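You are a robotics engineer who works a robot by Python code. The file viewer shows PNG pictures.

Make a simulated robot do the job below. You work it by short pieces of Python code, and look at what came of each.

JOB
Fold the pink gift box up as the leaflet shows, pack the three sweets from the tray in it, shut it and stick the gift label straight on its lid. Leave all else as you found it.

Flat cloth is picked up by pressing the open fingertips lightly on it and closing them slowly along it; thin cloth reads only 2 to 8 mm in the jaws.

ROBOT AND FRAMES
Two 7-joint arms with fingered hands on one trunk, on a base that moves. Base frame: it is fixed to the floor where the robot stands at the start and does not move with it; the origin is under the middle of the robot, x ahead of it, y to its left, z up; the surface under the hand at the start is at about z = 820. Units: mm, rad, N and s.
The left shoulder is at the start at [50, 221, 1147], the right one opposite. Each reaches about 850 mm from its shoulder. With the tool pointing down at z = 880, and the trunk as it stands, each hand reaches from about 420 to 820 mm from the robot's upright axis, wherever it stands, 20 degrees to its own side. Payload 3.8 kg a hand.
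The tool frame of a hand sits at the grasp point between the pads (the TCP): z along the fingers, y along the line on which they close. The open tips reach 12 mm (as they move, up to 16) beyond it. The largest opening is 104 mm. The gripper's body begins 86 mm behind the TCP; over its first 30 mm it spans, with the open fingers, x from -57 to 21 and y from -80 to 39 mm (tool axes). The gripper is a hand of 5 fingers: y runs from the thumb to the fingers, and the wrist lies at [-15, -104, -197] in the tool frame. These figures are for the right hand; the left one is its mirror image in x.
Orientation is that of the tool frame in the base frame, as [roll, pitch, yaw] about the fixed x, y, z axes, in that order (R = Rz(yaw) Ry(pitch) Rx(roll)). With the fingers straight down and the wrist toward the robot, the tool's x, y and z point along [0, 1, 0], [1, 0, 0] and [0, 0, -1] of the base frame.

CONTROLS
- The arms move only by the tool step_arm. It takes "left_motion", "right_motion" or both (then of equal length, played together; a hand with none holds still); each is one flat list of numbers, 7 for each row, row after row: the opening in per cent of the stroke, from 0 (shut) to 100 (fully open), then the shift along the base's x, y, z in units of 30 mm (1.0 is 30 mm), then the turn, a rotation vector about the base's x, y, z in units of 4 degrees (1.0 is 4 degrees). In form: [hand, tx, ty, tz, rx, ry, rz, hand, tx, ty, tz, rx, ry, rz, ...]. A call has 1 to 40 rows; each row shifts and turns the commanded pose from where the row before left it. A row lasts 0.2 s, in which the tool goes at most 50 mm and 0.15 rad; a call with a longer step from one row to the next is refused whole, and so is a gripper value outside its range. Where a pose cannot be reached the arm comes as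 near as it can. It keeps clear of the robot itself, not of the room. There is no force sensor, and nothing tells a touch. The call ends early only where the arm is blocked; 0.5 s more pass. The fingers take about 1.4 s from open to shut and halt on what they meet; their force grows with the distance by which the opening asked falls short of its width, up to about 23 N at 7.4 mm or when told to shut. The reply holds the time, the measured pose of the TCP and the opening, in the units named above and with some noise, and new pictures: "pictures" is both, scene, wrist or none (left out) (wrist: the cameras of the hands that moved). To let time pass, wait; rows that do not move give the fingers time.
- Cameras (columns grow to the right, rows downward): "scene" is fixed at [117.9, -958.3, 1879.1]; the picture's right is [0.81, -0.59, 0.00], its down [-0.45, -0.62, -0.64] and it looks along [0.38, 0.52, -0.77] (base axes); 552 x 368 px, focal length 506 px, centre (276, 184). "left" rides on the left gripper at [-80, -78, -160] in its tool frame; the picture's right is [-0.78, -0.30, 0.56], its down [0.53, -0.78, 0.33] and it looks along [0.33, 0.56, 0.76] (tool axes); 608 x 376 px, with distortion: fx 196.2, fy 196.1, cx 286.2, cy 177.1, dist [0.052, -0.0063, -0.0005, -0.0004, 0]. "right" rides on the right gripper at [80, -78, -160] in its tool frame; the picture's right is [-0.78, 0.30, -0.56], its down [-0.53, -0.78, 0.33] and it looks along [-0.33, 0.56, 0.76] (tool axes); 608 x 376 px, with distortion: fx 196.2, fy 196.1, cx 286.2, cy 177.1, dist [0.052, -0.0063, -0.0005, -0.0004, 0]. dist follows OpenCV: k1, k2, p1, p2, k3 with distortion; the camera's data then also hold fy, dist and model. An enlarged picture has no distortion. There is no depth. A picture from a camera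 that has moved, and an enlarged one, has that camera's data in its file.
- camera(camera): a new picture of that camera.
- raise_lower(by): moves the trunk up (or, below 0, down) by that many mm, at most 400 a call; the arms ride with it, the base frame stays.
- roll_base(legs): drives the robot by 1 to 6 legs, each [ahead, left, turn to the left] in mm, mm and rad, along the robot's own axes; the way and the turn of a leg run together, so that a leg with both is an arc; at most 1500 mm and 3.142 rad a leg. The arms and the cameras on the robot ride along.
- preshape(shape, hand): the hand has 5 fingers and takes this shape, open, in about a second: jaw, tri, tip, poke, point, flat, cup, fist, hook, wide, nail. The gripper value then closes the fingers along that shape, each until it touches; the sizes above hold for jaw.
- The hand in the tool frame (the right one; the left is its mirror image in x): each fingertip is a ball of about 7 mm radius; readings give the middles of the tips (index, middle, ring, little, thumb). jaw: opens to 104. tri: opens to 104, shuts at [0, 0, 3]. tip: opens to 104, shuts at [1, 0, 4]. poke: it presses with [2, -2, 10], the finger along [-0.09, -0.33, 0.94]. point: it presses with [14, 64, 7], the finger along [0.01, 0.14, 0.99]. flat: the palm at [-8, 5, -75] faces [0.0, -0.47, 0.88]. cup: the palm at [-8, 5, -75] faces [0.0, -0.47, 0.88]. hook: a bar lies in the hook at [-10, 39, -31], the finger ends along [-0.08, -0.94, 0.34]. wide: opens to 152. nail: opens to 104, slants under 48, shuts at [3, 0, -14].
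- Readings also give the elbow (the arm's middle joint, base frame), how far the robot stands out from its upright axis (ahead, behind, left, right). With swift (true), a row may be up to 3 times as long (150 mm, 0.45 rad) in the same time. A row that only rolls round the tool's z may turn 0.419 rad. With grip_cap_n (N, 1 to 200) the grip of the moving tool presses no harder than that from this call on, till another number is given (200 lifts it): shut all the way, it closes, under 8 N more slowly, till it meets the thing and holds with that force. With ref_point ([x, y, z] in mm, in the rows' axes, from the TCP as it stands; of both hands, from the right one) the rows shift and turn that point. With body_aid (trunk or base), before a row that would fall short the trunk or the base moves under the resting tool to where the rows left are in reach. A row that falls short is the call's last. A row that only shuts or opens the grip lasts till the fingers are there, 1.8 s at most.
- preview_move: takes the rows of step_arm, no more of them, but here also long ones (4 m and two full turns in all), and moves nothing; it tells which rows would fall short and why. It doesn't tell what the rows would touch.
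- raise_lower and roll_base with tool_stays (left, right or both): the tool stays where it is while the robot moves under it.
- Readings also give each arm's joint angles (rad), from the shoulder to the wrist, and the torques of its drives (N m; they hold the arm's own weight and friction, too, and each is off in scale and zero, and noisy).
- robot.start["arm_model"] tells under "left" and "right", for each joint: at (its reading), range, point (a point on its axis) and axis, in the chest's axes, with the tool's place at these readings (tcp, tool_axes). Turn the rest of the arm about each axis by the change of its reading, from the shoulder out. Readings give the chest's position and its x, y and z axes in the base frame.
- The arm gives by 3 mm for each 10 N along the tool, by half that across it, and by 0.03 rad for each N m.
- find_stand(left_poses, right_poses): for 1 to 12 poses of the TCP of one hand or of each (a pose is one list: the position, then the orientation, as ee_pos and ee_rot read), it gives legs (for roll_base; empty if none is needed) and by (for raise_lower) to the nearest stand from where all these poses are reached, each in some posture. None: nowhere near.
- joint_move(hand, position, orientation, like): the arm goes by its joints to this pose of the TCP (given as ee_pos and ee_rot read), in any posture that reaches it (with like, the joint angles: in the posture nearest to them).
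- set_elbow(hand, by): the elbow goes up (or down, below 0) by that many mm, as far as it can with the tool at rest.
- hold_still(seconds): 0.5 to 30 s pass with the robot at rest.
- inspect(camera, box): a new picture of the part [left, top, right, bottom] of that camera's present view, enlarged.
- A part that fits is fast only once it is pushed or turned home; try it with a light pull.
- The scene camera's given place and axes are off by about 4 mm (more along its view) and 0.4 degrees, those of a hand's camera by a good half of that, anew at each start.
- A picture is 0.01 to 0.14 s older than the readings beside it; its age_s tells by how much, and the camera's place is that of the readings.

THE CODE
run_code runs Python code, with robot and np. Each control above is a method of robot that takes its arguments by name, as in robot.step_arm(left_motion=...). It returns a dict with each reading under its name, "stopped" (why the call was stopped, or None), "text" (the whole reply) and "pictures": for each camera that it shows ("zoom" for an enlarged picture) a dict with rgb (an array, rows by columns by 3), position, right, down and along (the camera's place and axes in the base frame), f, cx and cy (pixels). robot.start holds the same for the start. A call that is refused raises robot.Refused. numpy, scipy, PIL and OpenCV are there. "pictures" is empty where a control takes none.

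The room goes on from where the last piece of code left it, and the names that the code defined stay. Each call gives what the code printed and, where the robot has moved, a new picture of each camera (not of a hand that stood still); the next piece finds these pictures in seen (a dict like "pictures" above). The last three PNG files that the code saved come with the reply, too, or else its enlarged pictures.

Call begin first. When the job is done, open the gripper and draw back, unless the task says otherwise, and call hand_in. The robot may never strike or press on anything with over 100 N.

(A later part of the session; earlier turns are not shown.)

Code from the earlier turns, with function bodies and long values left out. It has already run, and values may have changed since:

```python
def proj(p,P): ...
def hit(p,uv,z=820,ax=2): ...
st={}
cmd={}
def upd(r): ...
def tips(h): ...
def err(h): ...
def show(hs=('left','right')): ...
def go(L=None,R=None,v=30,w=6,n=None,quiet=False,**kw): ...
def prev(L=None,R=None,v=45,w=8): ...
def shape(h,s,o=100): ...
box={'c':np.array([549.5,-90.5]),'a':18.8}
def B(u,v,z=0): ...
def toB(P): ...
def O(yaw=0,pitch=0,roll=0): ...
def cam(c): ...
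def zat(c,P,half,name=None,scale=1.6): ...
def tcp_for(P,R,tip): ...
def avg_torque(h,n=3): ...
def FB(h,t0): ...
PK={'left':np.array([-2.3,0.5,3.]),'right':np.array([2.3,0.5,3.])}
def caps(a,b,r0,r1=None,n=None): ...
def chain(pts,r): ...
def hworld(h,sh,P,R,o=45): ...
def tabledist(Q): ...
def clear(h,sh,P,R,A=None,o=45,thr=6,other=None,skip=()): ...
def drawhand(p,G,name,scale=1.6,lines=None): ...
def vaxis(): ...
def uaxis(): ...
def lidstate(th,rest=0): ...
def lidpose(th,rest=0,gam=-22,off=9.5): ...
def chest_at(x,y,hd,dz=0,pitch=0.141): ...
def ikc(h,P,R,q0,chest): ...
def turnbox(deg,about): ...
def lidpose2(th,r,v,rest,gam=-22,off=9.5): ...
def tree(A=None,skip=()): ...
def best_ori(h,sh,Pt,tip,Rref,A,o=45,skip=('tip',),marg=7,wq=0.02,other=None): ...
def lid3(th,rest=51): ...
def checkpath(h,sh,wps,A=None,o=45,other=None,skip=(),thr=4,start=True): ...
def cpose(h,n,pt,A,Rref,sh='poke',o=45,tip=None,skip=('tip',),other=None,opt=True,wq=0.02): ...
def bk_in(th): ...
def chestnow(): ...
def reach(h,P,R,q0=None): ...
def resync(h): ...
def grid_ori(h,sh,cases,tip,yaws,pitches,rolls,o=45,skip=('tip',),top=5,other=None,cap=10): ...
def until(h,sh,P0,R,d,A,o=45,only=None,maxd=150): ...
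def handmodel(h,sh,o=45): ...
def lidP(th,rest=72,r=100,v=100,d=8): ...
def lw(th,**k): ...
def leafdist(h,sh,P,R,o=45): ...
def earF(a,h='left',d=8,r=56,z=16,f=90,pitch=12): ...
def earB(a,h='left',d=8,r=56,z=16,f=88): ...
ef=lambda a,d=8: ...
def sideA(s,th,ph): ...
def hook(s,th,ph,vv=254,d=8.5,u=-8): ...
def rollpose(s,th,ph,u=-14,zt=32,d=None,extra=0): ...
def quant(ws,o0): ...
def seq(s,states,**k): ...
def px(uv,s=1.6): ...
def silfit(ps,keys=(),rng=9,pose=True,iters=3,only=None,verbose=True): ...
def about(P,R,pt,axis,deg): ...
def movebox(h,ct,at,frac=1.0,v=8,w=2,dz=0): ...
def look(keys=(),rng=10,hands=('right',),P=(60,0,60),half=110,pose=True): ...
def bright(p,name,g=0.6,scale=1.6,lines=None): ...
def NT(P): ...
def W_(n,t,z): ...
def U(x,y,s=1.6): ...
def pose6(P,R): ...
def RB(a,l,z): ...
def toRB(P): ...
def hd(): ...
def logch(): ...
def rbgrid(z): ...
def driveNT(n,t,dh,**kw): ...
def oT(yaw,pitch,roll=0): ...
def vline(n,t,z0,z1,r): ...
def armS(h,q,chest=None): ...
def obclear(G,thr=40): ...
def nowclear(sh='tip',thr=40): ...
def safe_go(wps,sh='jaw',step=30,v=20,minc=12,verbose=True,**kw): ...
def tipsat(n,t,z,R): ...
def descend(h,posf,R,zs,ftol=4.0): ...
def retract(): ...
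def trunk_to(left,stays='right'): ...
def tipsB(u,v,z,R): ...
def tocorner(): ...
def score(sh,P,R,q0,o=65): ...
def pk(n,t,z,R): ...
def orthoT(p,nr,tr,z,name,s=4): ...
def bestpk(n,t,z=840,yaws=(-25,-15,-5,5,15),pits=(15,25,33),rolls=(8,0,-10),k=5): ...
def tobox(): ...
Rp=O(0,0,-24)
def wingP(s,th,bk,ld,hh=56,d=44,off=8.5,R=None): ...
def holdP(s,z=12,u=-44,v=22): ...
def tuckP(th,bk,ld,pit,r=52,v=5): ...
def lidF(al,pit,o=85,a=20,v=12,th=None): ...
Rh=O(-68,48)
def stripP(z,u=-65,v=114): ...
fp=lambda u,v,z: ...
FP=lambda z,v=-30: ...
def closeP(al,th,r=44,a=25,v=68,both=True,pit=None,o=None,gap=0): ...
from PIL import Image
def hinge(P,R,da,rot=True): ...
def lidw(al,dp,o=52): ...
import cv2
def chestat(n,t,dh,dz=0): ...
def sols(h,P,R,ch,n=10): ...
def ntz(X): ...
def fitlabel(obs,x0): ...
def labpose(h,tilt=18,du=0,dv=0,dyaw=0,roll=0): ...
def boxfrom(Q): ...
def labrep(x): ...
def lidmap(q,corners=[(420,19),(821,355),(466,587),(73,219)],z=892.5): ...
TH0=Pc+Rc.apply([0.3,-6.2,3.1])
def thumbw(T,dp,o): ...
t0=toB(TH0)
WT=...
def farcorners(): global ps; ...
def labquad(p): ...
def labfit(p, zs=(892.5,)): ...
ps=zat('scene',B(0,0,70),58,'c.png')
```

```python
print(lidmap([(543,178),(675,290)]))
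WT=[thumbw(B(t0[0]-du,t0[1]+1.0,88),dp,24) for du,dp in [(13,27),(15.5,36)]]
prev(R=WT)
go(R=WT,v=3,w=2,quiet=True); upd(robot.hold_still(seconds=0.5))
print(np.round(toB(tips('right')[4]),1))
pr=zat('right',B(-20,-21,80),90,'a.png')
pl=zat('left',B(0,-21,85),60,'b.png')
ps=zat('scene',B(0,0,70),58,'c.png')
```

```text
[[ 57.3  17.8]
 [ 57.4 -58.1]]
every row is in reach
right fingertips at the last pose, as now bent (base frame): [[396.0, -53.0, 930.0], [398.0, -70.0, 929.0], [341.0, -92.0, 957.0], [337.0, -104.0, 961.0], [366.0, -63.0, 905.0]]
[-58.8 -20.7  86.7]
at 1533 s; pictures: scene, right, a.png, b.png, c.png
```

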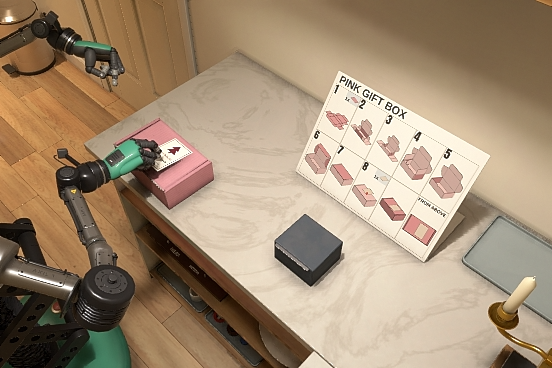

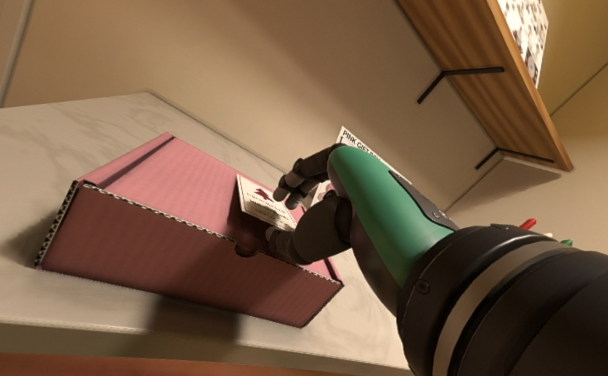

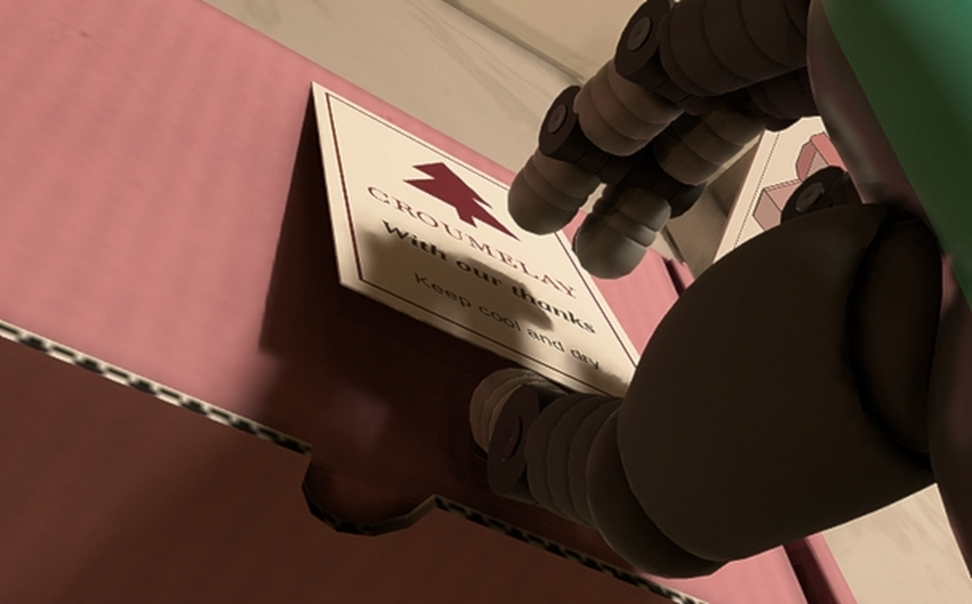

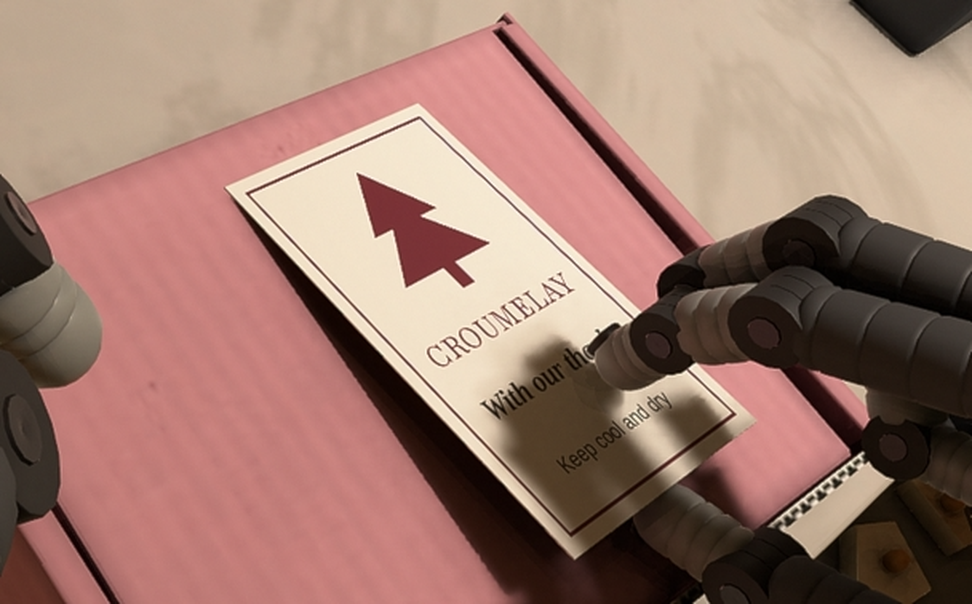

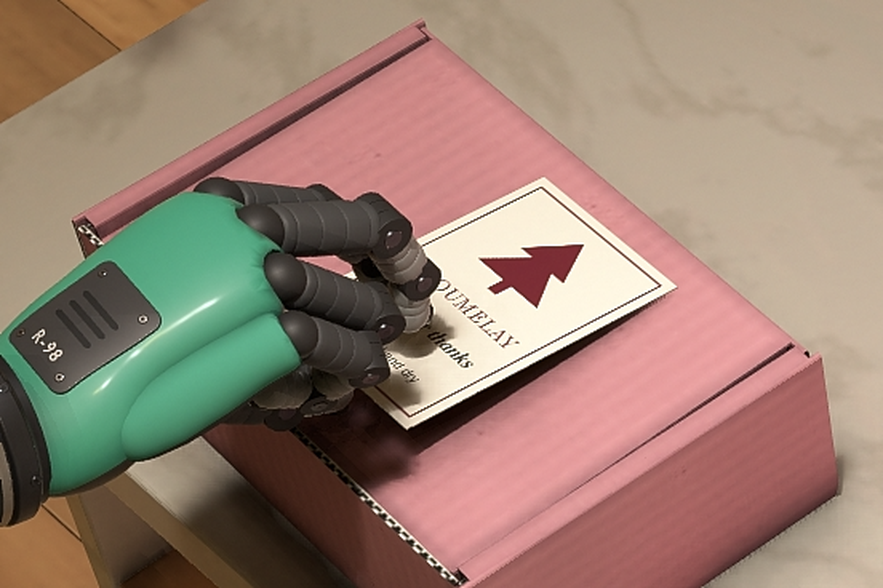

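```python
go(R=[thumbw(B(t0[0]-26,t0[1]+1.0,88.5),36,24)],v=3,quiet=True); upd(robot.hold_still(seconds=0.7))
print(np.round(toB(tips('right')[4]),1))
go(R=[thumbw(B(t0[0]-60,t0[1]+1.0,125),36,24)],v=12,quiet=True)
pr=zat('right',B(-10,-21,76),90,'a.png')
pl=zat('left',B(0,-21,75),70,'b.png')
ps=zat('scene',B(0,0,70),58,'c.png')
```

```text
[-68.  -21.1  87. ]
at 1536 s; pictures: scene, right, a.png, b.png, c.png
```

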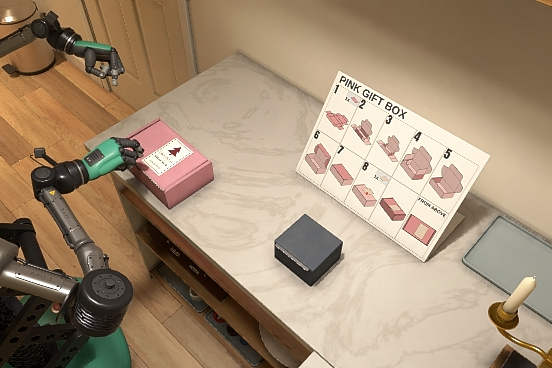

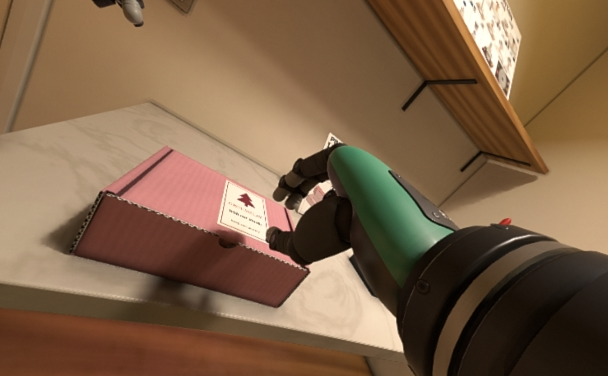

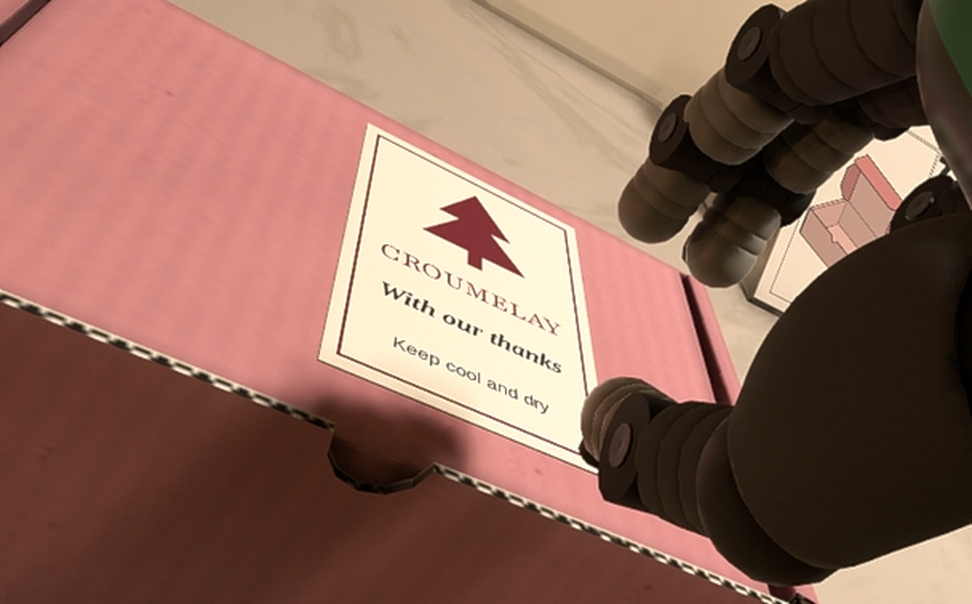

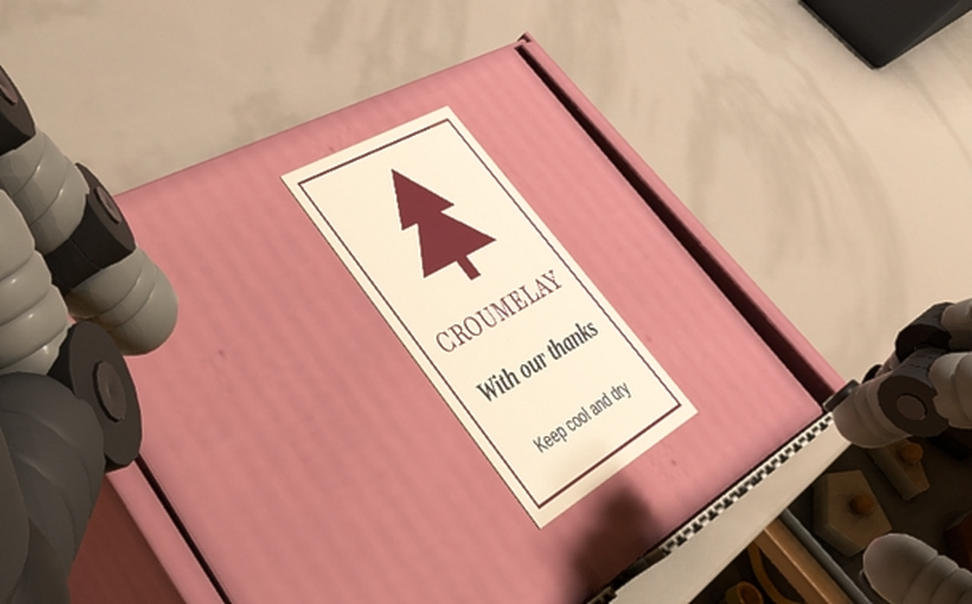

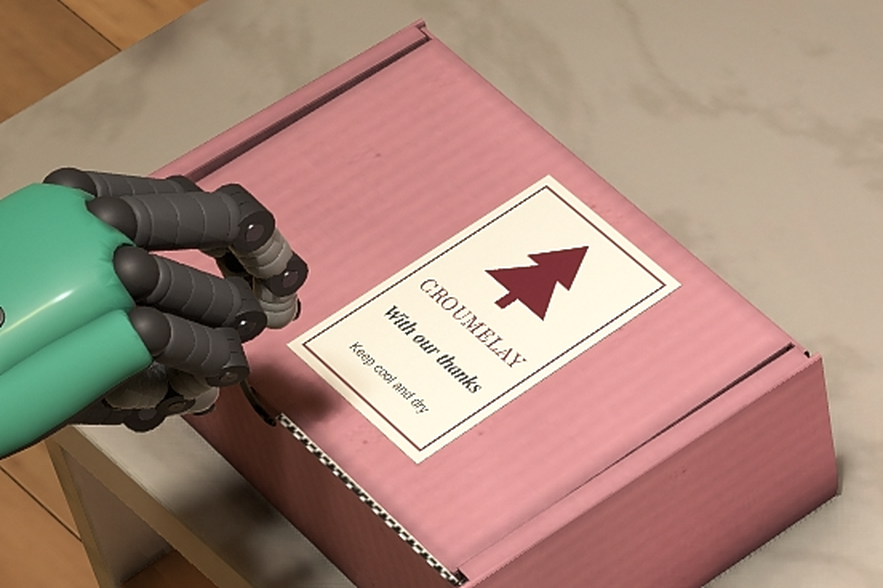

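```python
far=lidmap([(550,174),(681,286)],z=892.5); near=lidmap([(287,346),(418,464)],z=890.5)
print(far,near,(far.mean(0)+near.mean(0))/2)
d=far.mean(0)-near.mean(0); print('yaw',np.degrees(np.arctan2(d[1],d[0])), 'len',np.linalg.norm(d))
# left camera: label against the box's edges
q=np.array([toB(hit(pl,U(*k),z)) for k,z in [((280,177),892.5),((448,106),892.5),((541,529),890.5),((697,412),890.5)]]); print(np.round(q,1))
print('back edge',np.round([toB(hit(pl,U(*k),892.3)) for k in [(115,196),(514,42)]],1))
print('front edge',np.round([toB(hit(pl,U(*k),891.5)) for k in [(670,549),(828,421)]],1))
print('right strip outer',np.round([toB(hit(pl,U(*k),892.5)) for k in [(531,38),(845,383)]],1))
```

```text
[[ 60.3  17.7]
 [ 60.1 -58. ]] [[-54.5  15.3]
 [-53.5 -59.8]] [  3.1 -21.2]
yaw 1.0534814152794643 len 114.21930659919101
[[ 59.5  14.6  74.5]
 [ 60.2 -62.   74.5]
 [-54.7  14.6  72.5]
 [-53.7 -60.6  72.5]]
back edge [[  72.6   66.9   74.3]
 [  72.8 -110.2   74.3]]
front edge [[ -76.2  -16.4   73.5]
 [ -76.  -101.6   73.5]]
right strip outer [[  71.8 -118.6   74.5]
 [ -70.9 -118.9   74.5]]
at 1536 s; pictures: none, as the robot has not moved
```

```python
box['c']=np.array([422.5,-34.8]); box['a']=8.0
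go(R=[(W_(340,-400,1010),oT(0,30),24)],v=25,quiet=True)
print(np.round(Rh.as_matrix(),2), np.round(st['left_joint angles'],2))
Rp=Rh
posf=lambda z,u=3,v=-21: tcp_for(B(u,v,z),Rp,PK['left'])
prev(L=[(posf(170),Rp),(posf(80),Rp),(posf(80,45,-45),Rp),(posf(80,-40,-45),Rp),(posf(80,-40,5),Rp)])
print(clear('left','poke',posf(84)-[0,0,3.5],Rp,o=0,thr=12))
```

```text
STOPPED None
clock: 1537.2
right hand out of reach, approached as far as the arm can: row 4 (row 4: joint 4 at its end (1 is at the shoulder); short by 24.0 mm and 0.017 rad)
right joints allow a turn about the tool's z of: [0.873, -1.047]
right pos [ 356.3 -135.1  968.5] err [-49.16 198.37 -41.5 ] rot err [ 2.76 -7.65 -4.4 ] w 23.2
Traceback (most recent call last):
  File "code274", line 2, in <module>
    go(R=[(W_(340,-400,1010),oT(0,30),24)],v=25,quiet=True)
    ~~^^^^^^^^^^^^^^^^^^^^^^^^^^^^^^^^^^^^^^^^^^^^^^^^^^^^^
  File "code7", line 67, in go
    raise RuntimeError('stopped')
RuntimeError: stopped
at 1537 s; pictures: scene, right
```

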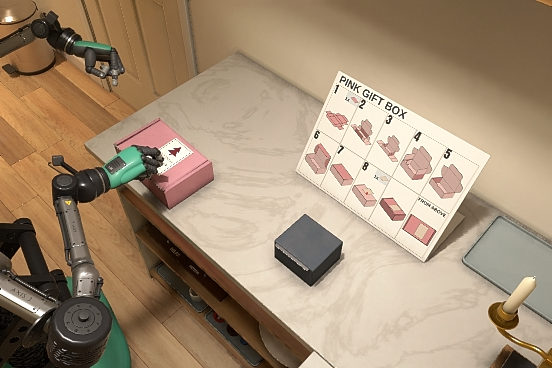

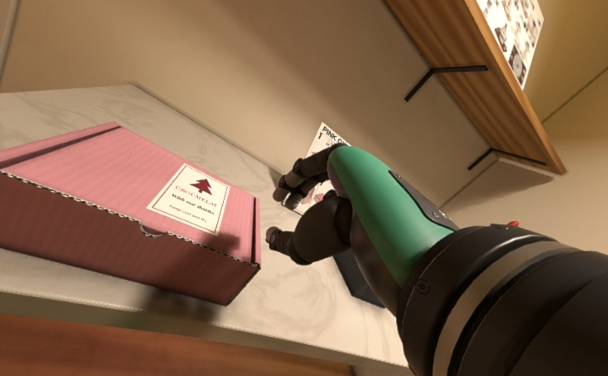

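```python
go(R=[(W_(410,-230,1000),None,24),(W_(430,-370,1000),oT(0,35),24)],v=25,quiet=True)
print(np.round(Rh.as_matrix(),2), np.round(st['left_joint angles'],2))
Rp=Rh
posf=lambda z,u=3,v=-21: tcp_for(B(u,v,z),Rp,PK['left'])
prev(L=[(posf(170),Rp),(posf(80),Rp),(posf(80,45,-45),Rp),(posf(80,-40,-45),Rp),(posf(80,-40,5),Rp)])
print(clear('left','poke',posf(84)-[0,0,3.5],Rp,o=0,thr=12))
```

```text
[[ 0.89  0.31  0.34]
 [ 0.46 -0.59 -0.66]
 [-0.    0.74 -0.67]] [ 0.36  1.02 -0.02  2.03  1.64 -0.99  0.66]
every row is in reach
left fingertips at the last pose, as now bent (base frame): [[382.0, -35.0, 898.0], [374.0, 6.0, 929.0], [384.0, 21.0, 931.0], [392.0, 31.0, 935.0], [362.0, -5.0, 925.0]]
['tip:Lid 0', 'thumb:Lid 7']
at 1540 s; pictures: scene, right
```

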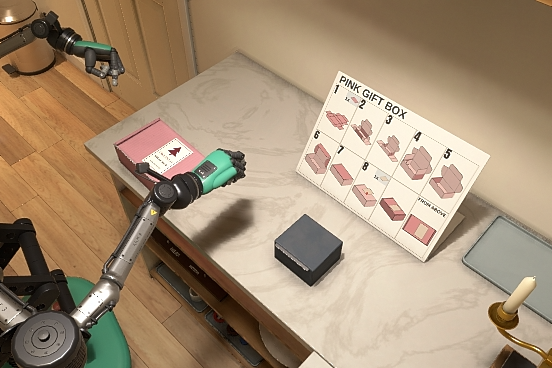

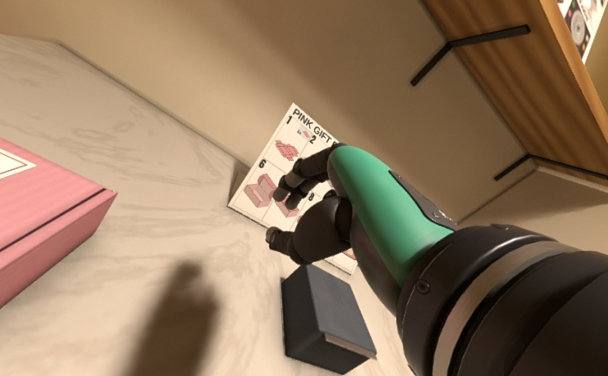

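```python
Rp=O(-55,22)
r=prev(L=[(posf(170),Rp),(posf(80),Rp),(posf(80,45,-45),Rp),(posf(80,-40,-45),Rp),(posf(80,-40,5),Rp)])
print(clear('left','poke',posf(84)-[0,0,3.5],Rp,o=0,thr=12,other=hworld('right','jaw',cmd['right'][0],cmd['right'][1],24)))
if 'every row is in reach' in r['text']:
    go(L=[(posf(170),Rp),(posf(110),Rp)],v=25,w=5,quiet=True)
    zc=descend('left',posf,Rp,[92,86,84,82,80,78,76.5],ftol=6)
    upd(robot.hold_still(seconds=1.5))
    ps=zat('scene',B(0,0,70),58,'c.png'); pr=zat('right',B(0,-21,76),90,'a.png')
```

```text
every row is in reach
left fingertips at the last pose, as now bent (base frame): [[382.0, -35.0, 898.0], [375.0, -11.0, 943.0], [382.0, 5.0, 949.0], [388.0, 16.0, 955.0], [365.0, -23.0, 937.0]]
['tip:Lid 0']
86 F [ 1.32 -0.7  -0.39] err [-0.59 -0.25 -0.09] tips z [904.2 943.2]
84 F [-0.17  0.67  0.96] err [-0.89 -0.05 -0.99] tips z [901.3 940.3]
82 F [0.11 0.39 1.18] err [-1.29 -1.85  0.61] tips z [900.1 939.9]
80 F [ 1.33 -1.31  2.81] err [-1.39 -2.05  2.31] tips z [899.8 939.5]
78 F [ 2.32 -2.69  4.46] err [ 0.41 -0.05  3.71] tips z [899.2 938.9]
76.5 F [ 0.85 -0.23  7.63] err [-1.29  1.25  6.41] tips z [900.3 940.1]
at 1550 s; pictures: scene, left, c.png, a.png
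```

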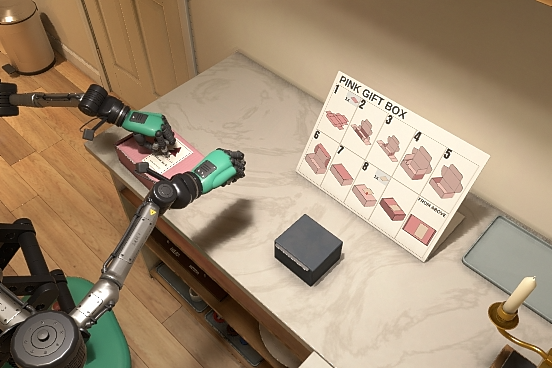

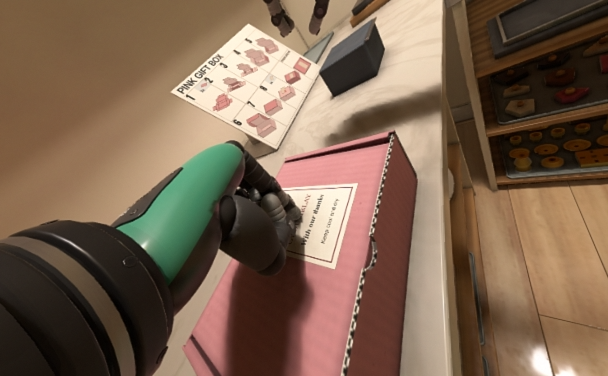

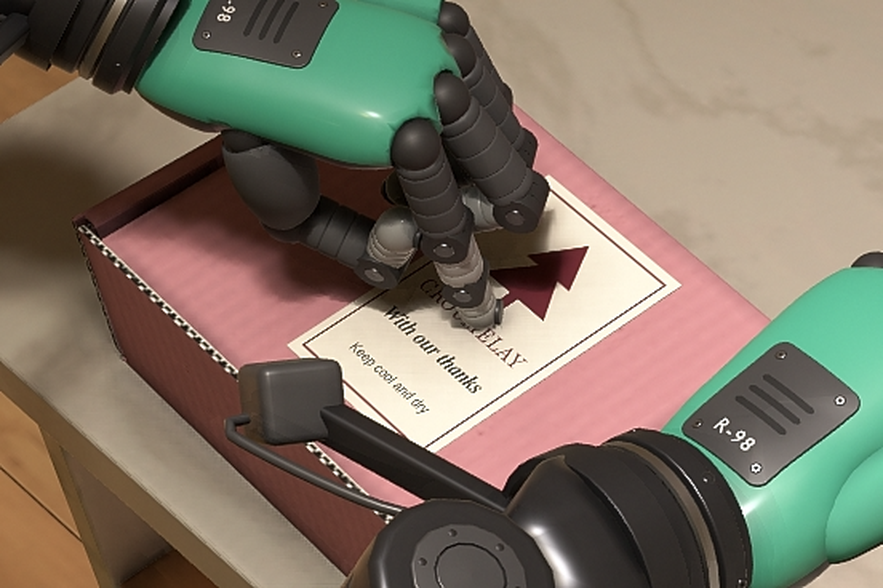

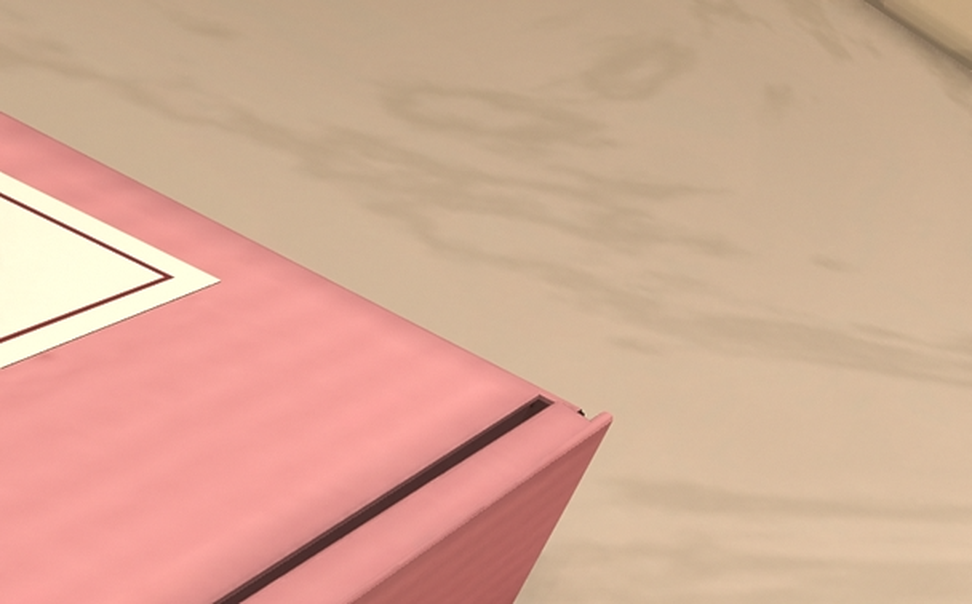

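```python
go(L=[(posf(96),Rp)],v=8,quiet=True)
for u,v in [(46,4),(46,-21),(46,-46),(3,-46),(-40,-46),(-40,-21),(-40,4),(3,4)]:
    zs=81.7+(u-3)*0.022
    go(L=[(posf(96,u,v),Rp)],v=15,quiet=True)
    go(L=[(posf(zs+2,u,v),Rp)],v=6,quiet=True)
    go(L=[(posf(zs-5.5,u,v),Rp)],v=3,quiet=True); upd(robot.hold_still(seconds=0.8))
    print(u,v,np.round(err('left')[0],1),np.round(toB(tips('left')[0]),1))
    go(L=[(posf(96,u,v),Rp)],v=7,quiet=True)
go(L=[(posf(170,0,80),Rp)],v=20,quiet=True)
ps=zat('scene',B(0,0,70),58,'c.png'); pl=zat('left',B(0,-21,76),110,'b.png')
```

```text
46 4 [ 0.2 -1.2  5.7] [46.8  2.5 82.9]
46 -21 [-0.8  2.1  7.2] [ 46.1 -18.7  83.9]
46 -46 [-0.2  1.   6.9] [ 46.1 -45.5  84.7]
3 -46 [-1.   0.7  6.6] [  3.1 -45.8  83.2]
-40 -46 [0.5 1.7 5.2] [-38.3 -45.   80.8]
-40 -21 [-1.7 -0.2  5.9] [-41.5 -21.1  81.1]
-40 4 [-1.1  0.2  6.3] [-41.2   4.5  81.5]
3 4 [-1.3 -0.4  5.7] [ 2.1  3.2 81.5]
at 1590 s; pictures: scene, left, c.png, b.png
```

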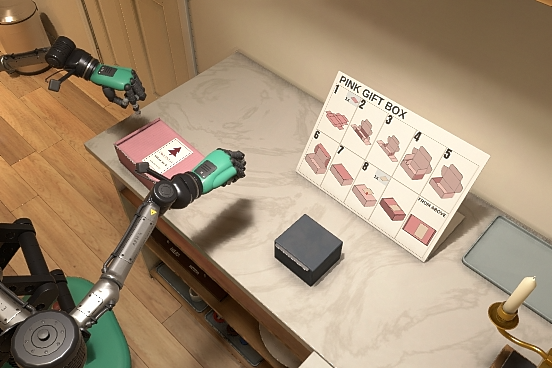

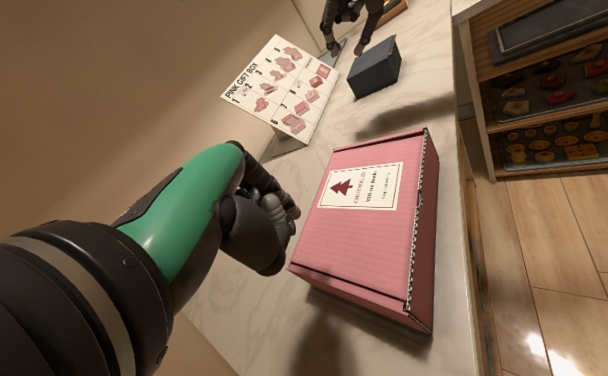

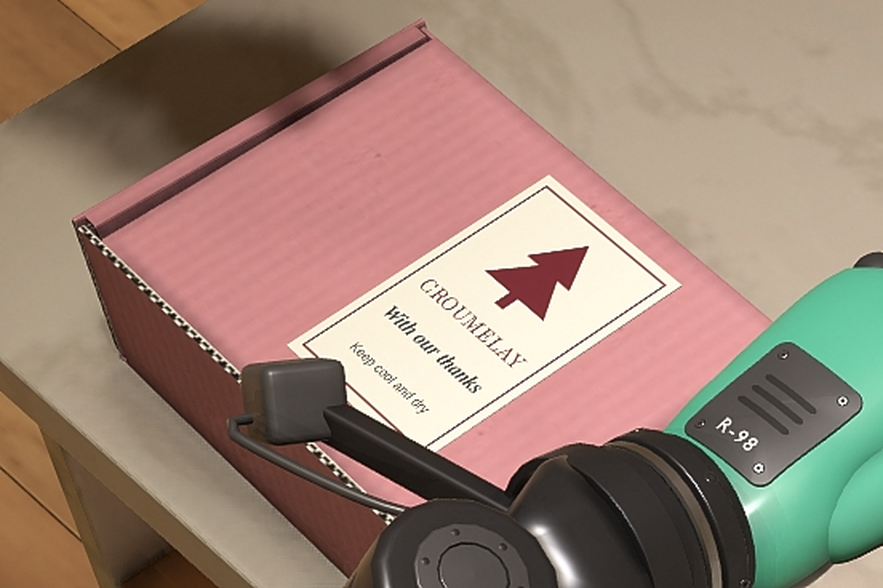

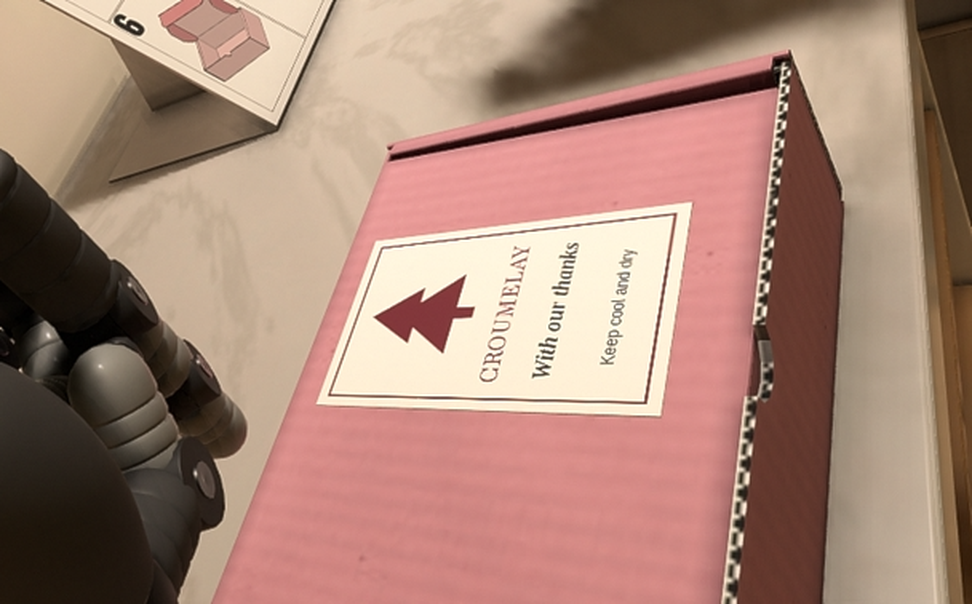

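```python
pA=zat('scene',B(35,-21,74),34)
go(L=[(posf(120,10,-21),Rp),(posf(90,10,-21),Rp)],v=20,quiet=True)
go(L=[(posf(79.3,10,-21),Rp)],v=3,quiet=True); print(np.round(err('left')[0],1),np.round(toB(tips('left')[0]),1))
go(L=[(posf(79.2,2,-21),Rp)],v=2,quiet=True); upd(robot.hold_still(seconds=0.5)); print(np.round(err('left')[0],1),np.round(toB(tips('left')[0]),1))
go(L=[(posf(96,2,-21),Rp)],v=6,quiet=True)
go(L=[(posf(170,0,80),Rp)],v=20,quiet=True)
pB=zat('scene',B(35,-21,74),34)
Image.fromarray(np.hstack([pA['rgb'],pB['rgb']])).save('a.png')
a_,b_=pA['rgb'][...,1].astype(float),pB['rgb'][...,1].astype(float)
Image.fromarray(np.clip(128+3*(b_-a_),0,255).astype(np.uint8)).resize((1104,736)).save('b.png')
ps=zat('scene',B(0,0,70),58,'c.png')
```

```text
[-0.6  0.8  2.7] [ 10.4 -20.6  82.6]
[-0.   0.7  3.1] [ -0.2 -19.   82.1]
at 1598 s; pictures: scene, a.png, b.png, c.png
```

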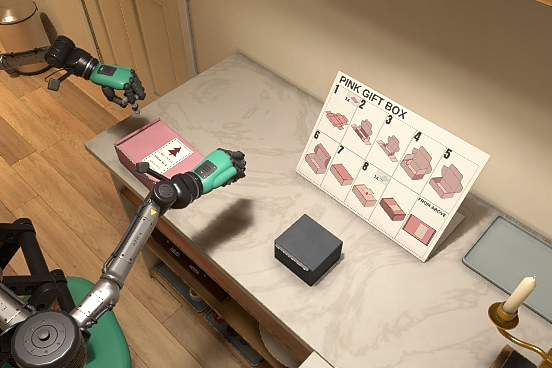

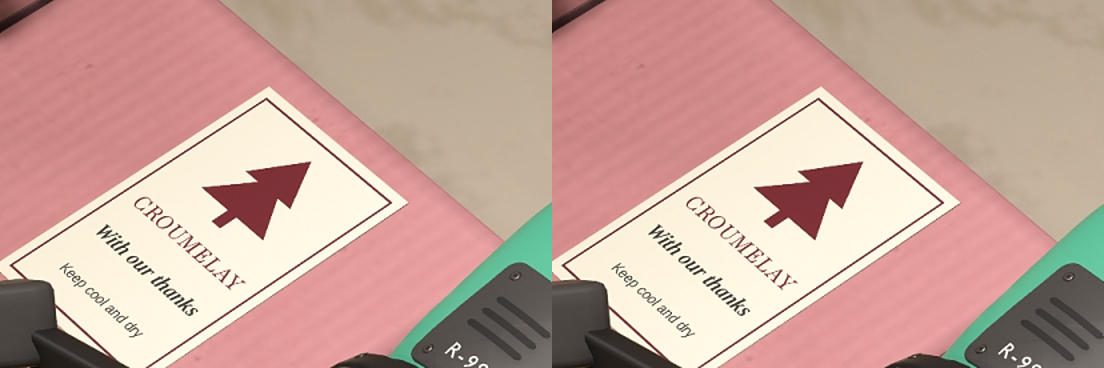

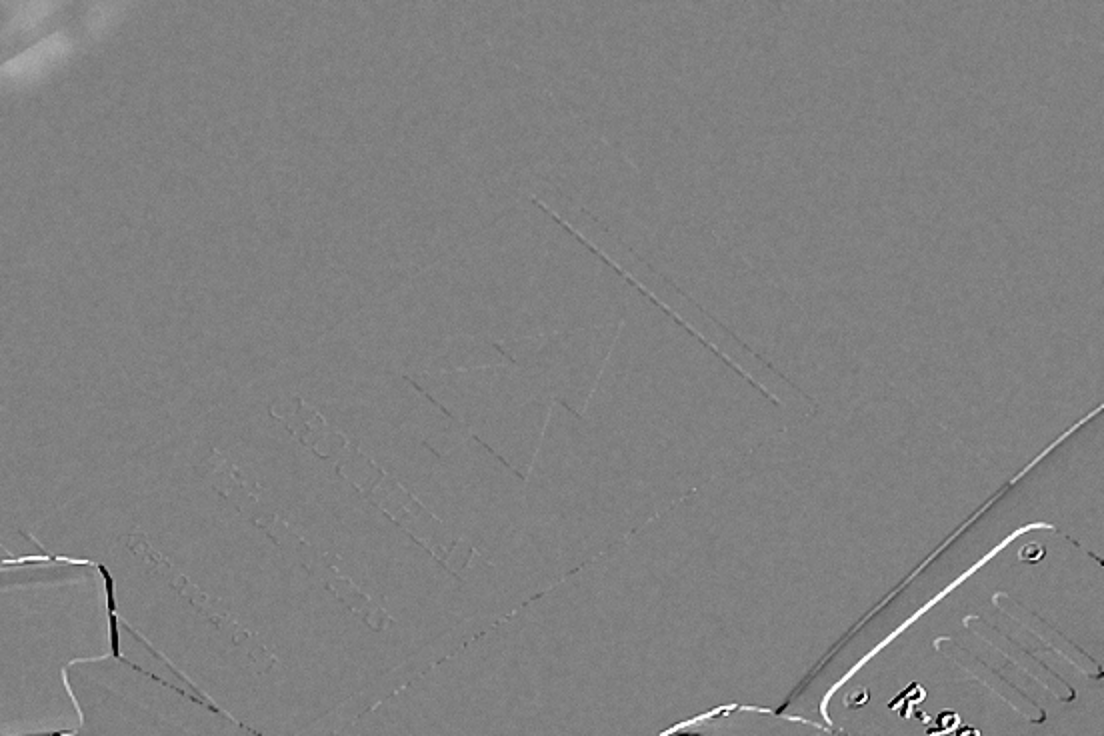

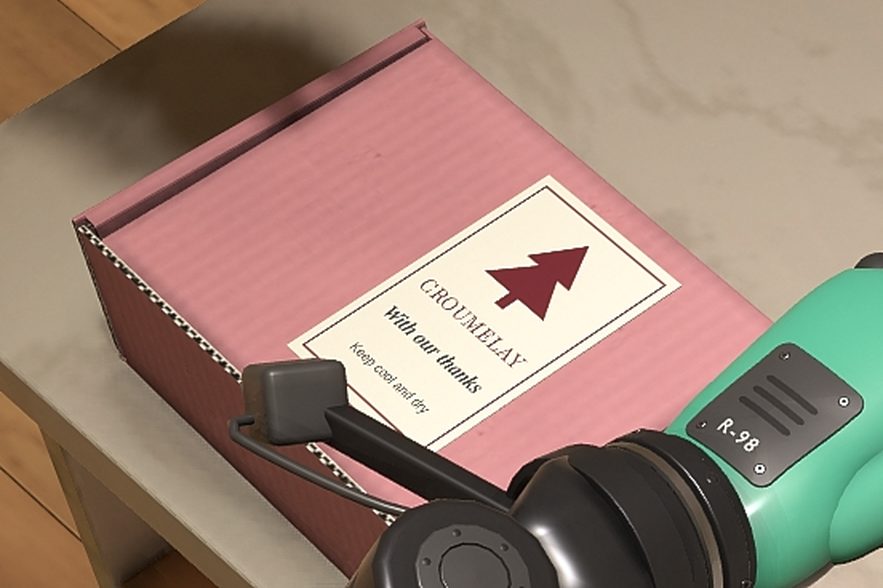

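```python
zsurf=lambda u,v: 82.2+(u-3)*0.030-(v+21)*0.012
go(L=[(posf(120,3,-21),Rp),(posf(88,3,-21),Rp)],v=20,quiet=True); t0q=avg_torque('left',2)
go(L=[(posf(zsurf(3,-21)-9.5,3,-21),Rp)],v=2,quiet=True); upd(robot.hold_still(seconds=2.5)); print('F',FB('left',t0q).round(1),np.round(err('left')[0],1))
go(L=[(posf(95,3,-21),Rp)],v=5,quiet=True)
def stroke(v,d=3.8):
    go(L=[(posf(95,-46,v),Rp)],v=15,quiet=True)
    go(L=[(posf(zsurf(-46,v)-d,-46,v),Rp)],v=4,quiet=True)
    go(L=[(posf(zsurf(52,v)-d,52,v),Rp)],v=6,quiet=True); print(v,np.round(err('left')[0],1),np.round(toB(tips('left')[0]),1))
    go(L=[(posf(97,52,v),Rp)],v=6,quiet=True)
stroke(-21)
go(L=[(posf(170,0,80),Rp)],v=20,quiet=True)
ps=zat('scene',B(0,0,70),58,'c.png')
```

```text
F [-2.   1.2 13.6] [-1.3  0.2  9.3]
-21 [-2.5  0.2  4. ] [ 50.  -20.4  84. ]
at 1616 s; pictures: scene, c.png
```

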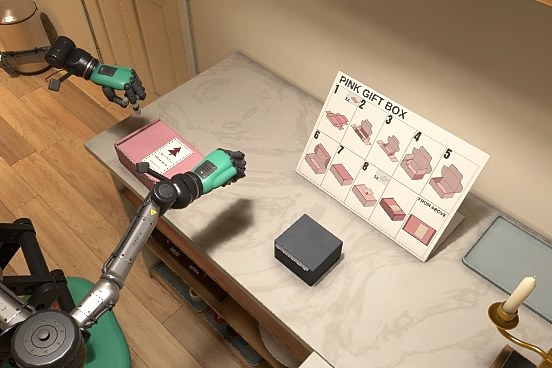

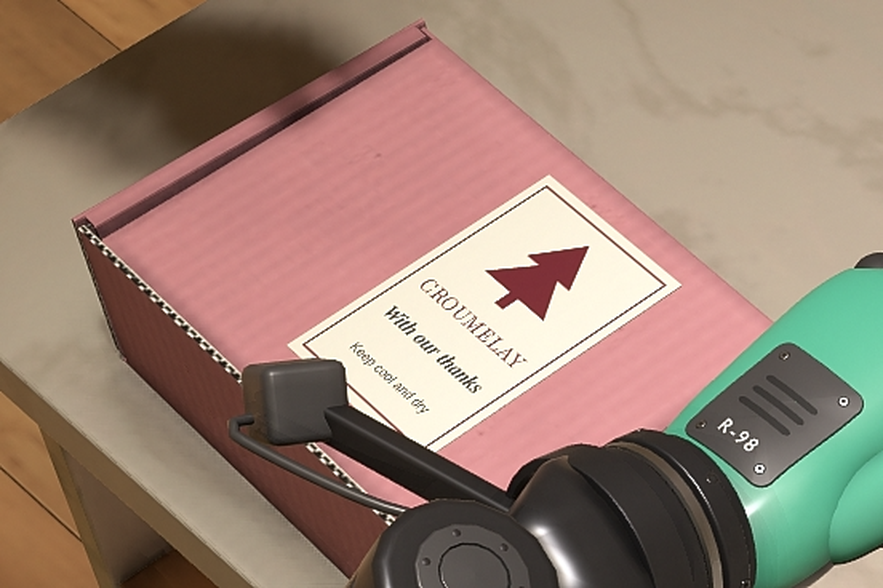

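```python
go(L=[(posf(120,-46,-6),Rp)],v=20,quiet=True)
for v in (-6,-36,9,-51): stroke(v)
go(L=[(posf(130,40,-30),Rp),(posf(210,-10,170),Rp)],v=20,quiet=True)
go(R=[(W_(400,-480,1090),oT(0,35),24)],v=20,quiet=True)
shape('left','jaw',100); shape('right','jaw',100)
print(NT(st['left_ee_pos']),NT(st['right_ee_pos']))
pA=zat('scene',B(0,0,60),58,'c.png')
```

```text
-6 [-1.3 -1.1  3.8] [50.9 -6.5 83.9]
-36 [-0.  -0.4  4.1] [ 51.9 -35.1  83.9]
9 [-1.7  0.1  5.1] [50.2  8.8 84.9]
-51 [-4.1  0.4  5.9] [ 47.8 -50.4  85.8]
[ 407.   65. 1036.] [ 400. -479. 1092.]
at 1657 s; pictures: scene, right, left, c.png
```

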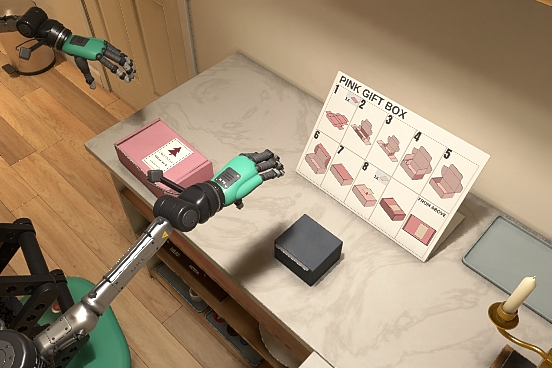

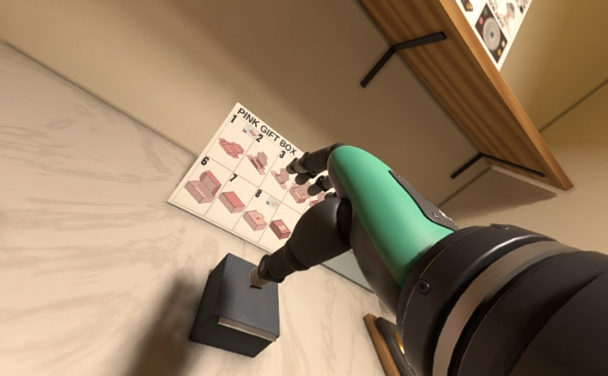

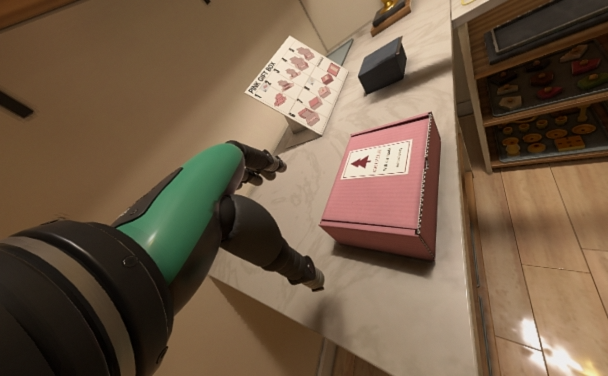

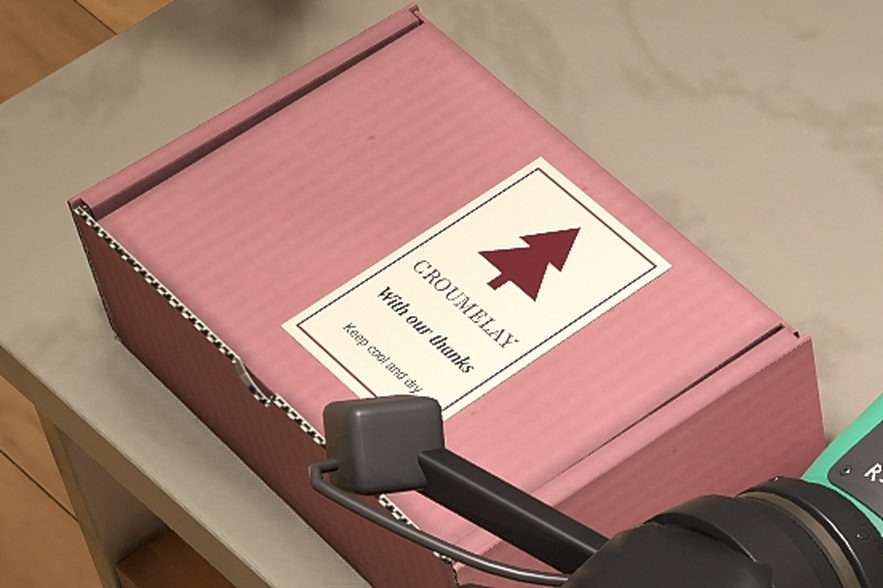

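```python
w=(W_(330,-600,1100),oT(-25,40),100)
r=prev(R=[w])
if 'every row is in reach' in r['text']: go(R=[w],v=20,quiet=True)
pA=zat('scene',B(0,0,50),62)
upd(robot.hold_still(seconds=30))
ps=zat('scene',B(0,0,50),62,'c.png')
d=np.abs(ps['rgb'].astype(float)-pA['rgb']).mean(2); print('change',d.mean().round(2),np.percentile(d,99.9).round(1))
now=cam('scene')['rgb']; s0=robot.start['pictures']['scene']['rgb']
Image.fromarray(np.hstack([s0,now])).resize((1656,552),Image.LANCZOS).save('a.png')
pl=zat('left',B(0,0,50),100,'b.png')
```

```text
every row is in reach
right fingertips at the last pose, as now bent (base frame): [[477.0, -537.0, 1136.0], [472.0, -554.0, 1133.0], [462.0, -570.0, 1132.0], [446.0, -581.0, 1143.0], [389.0, -520.0, 1062.0]]
change 0.85 8.3
at 1688 s; pictures: scene, right, c.png, a.png, b.png
```

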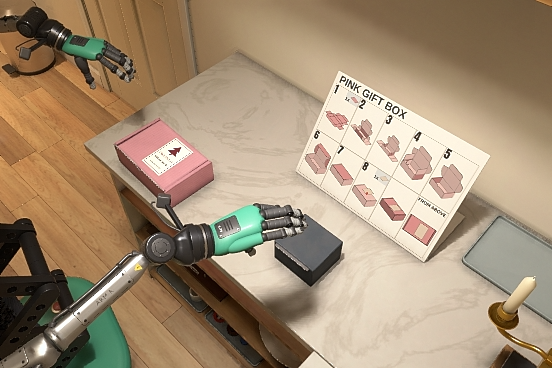

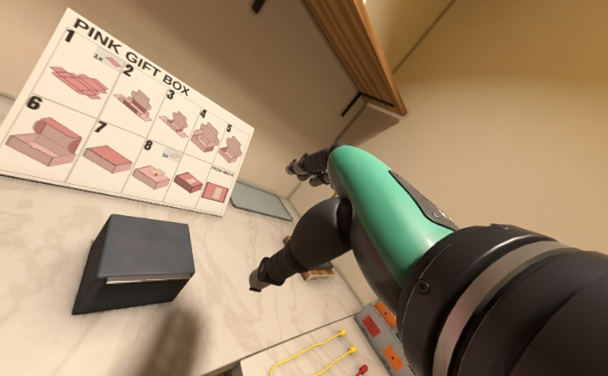

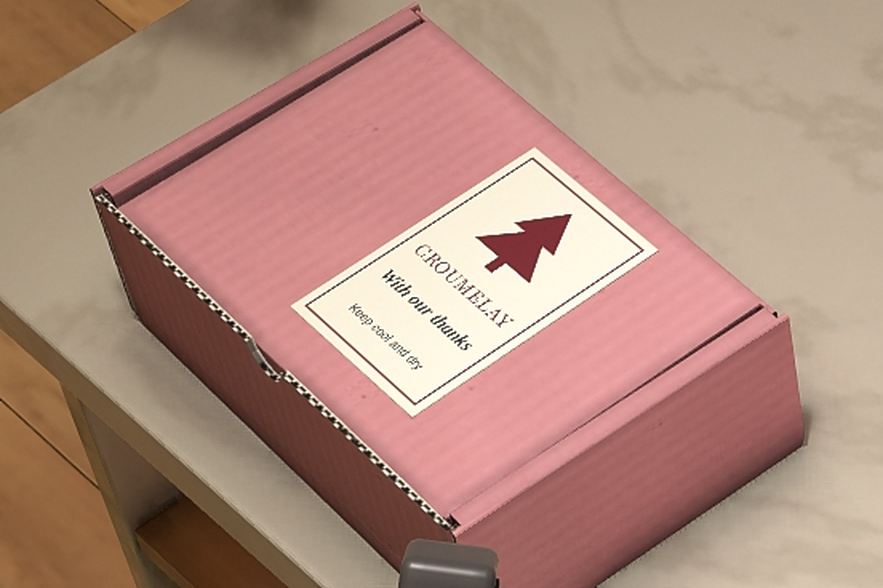

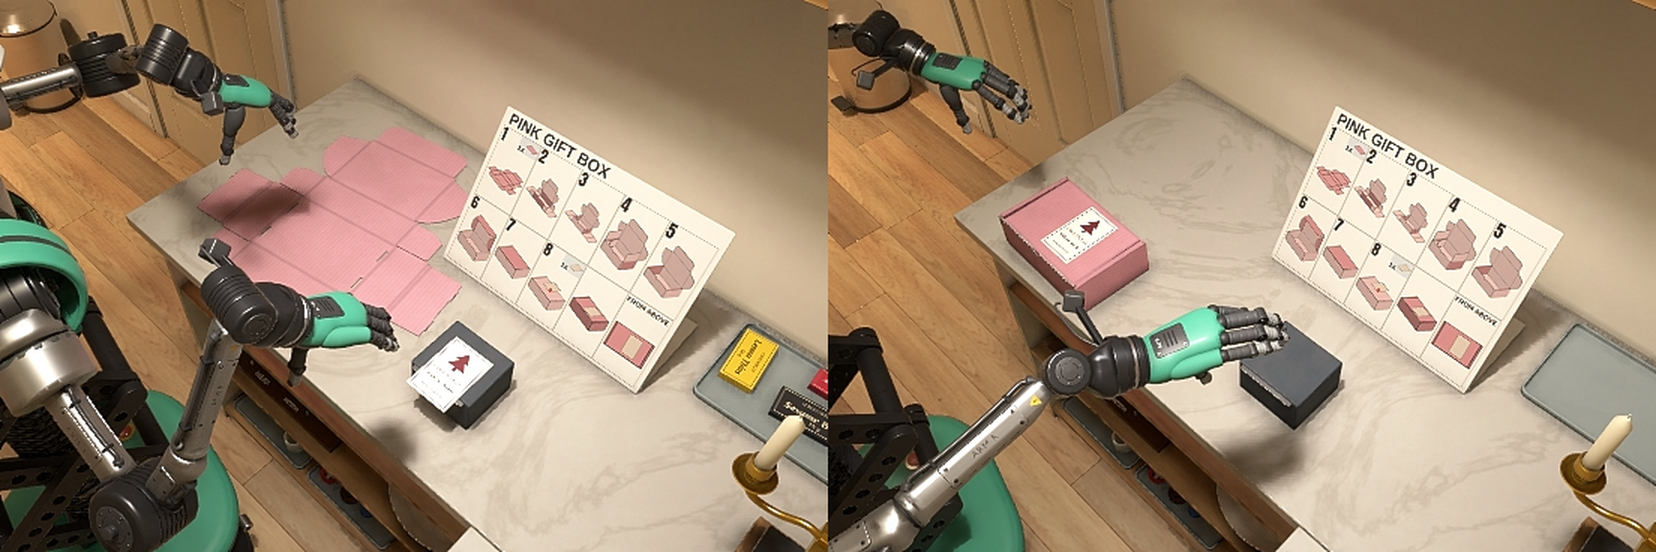

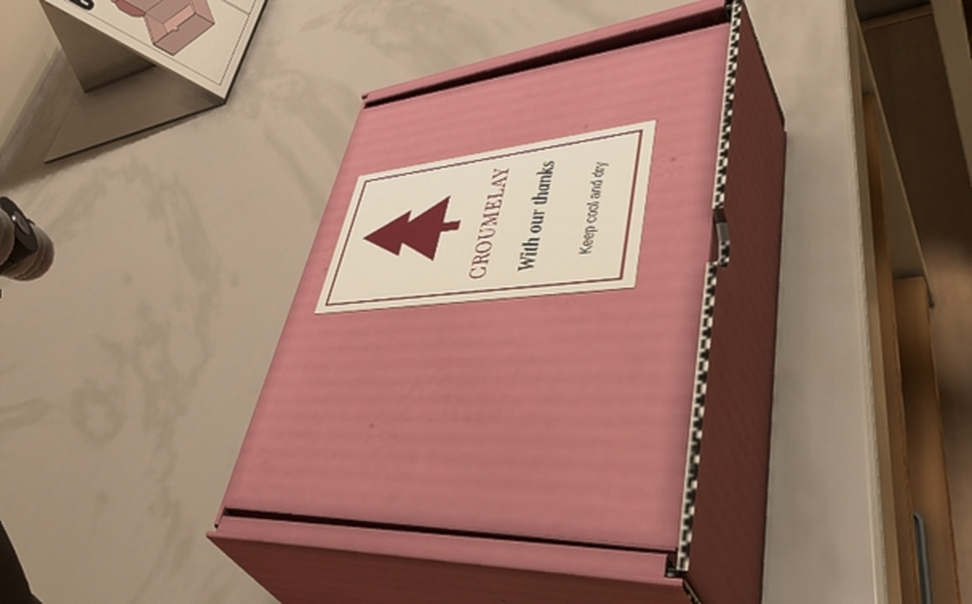

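Request:
hand_in()

```text
Handed in.
```

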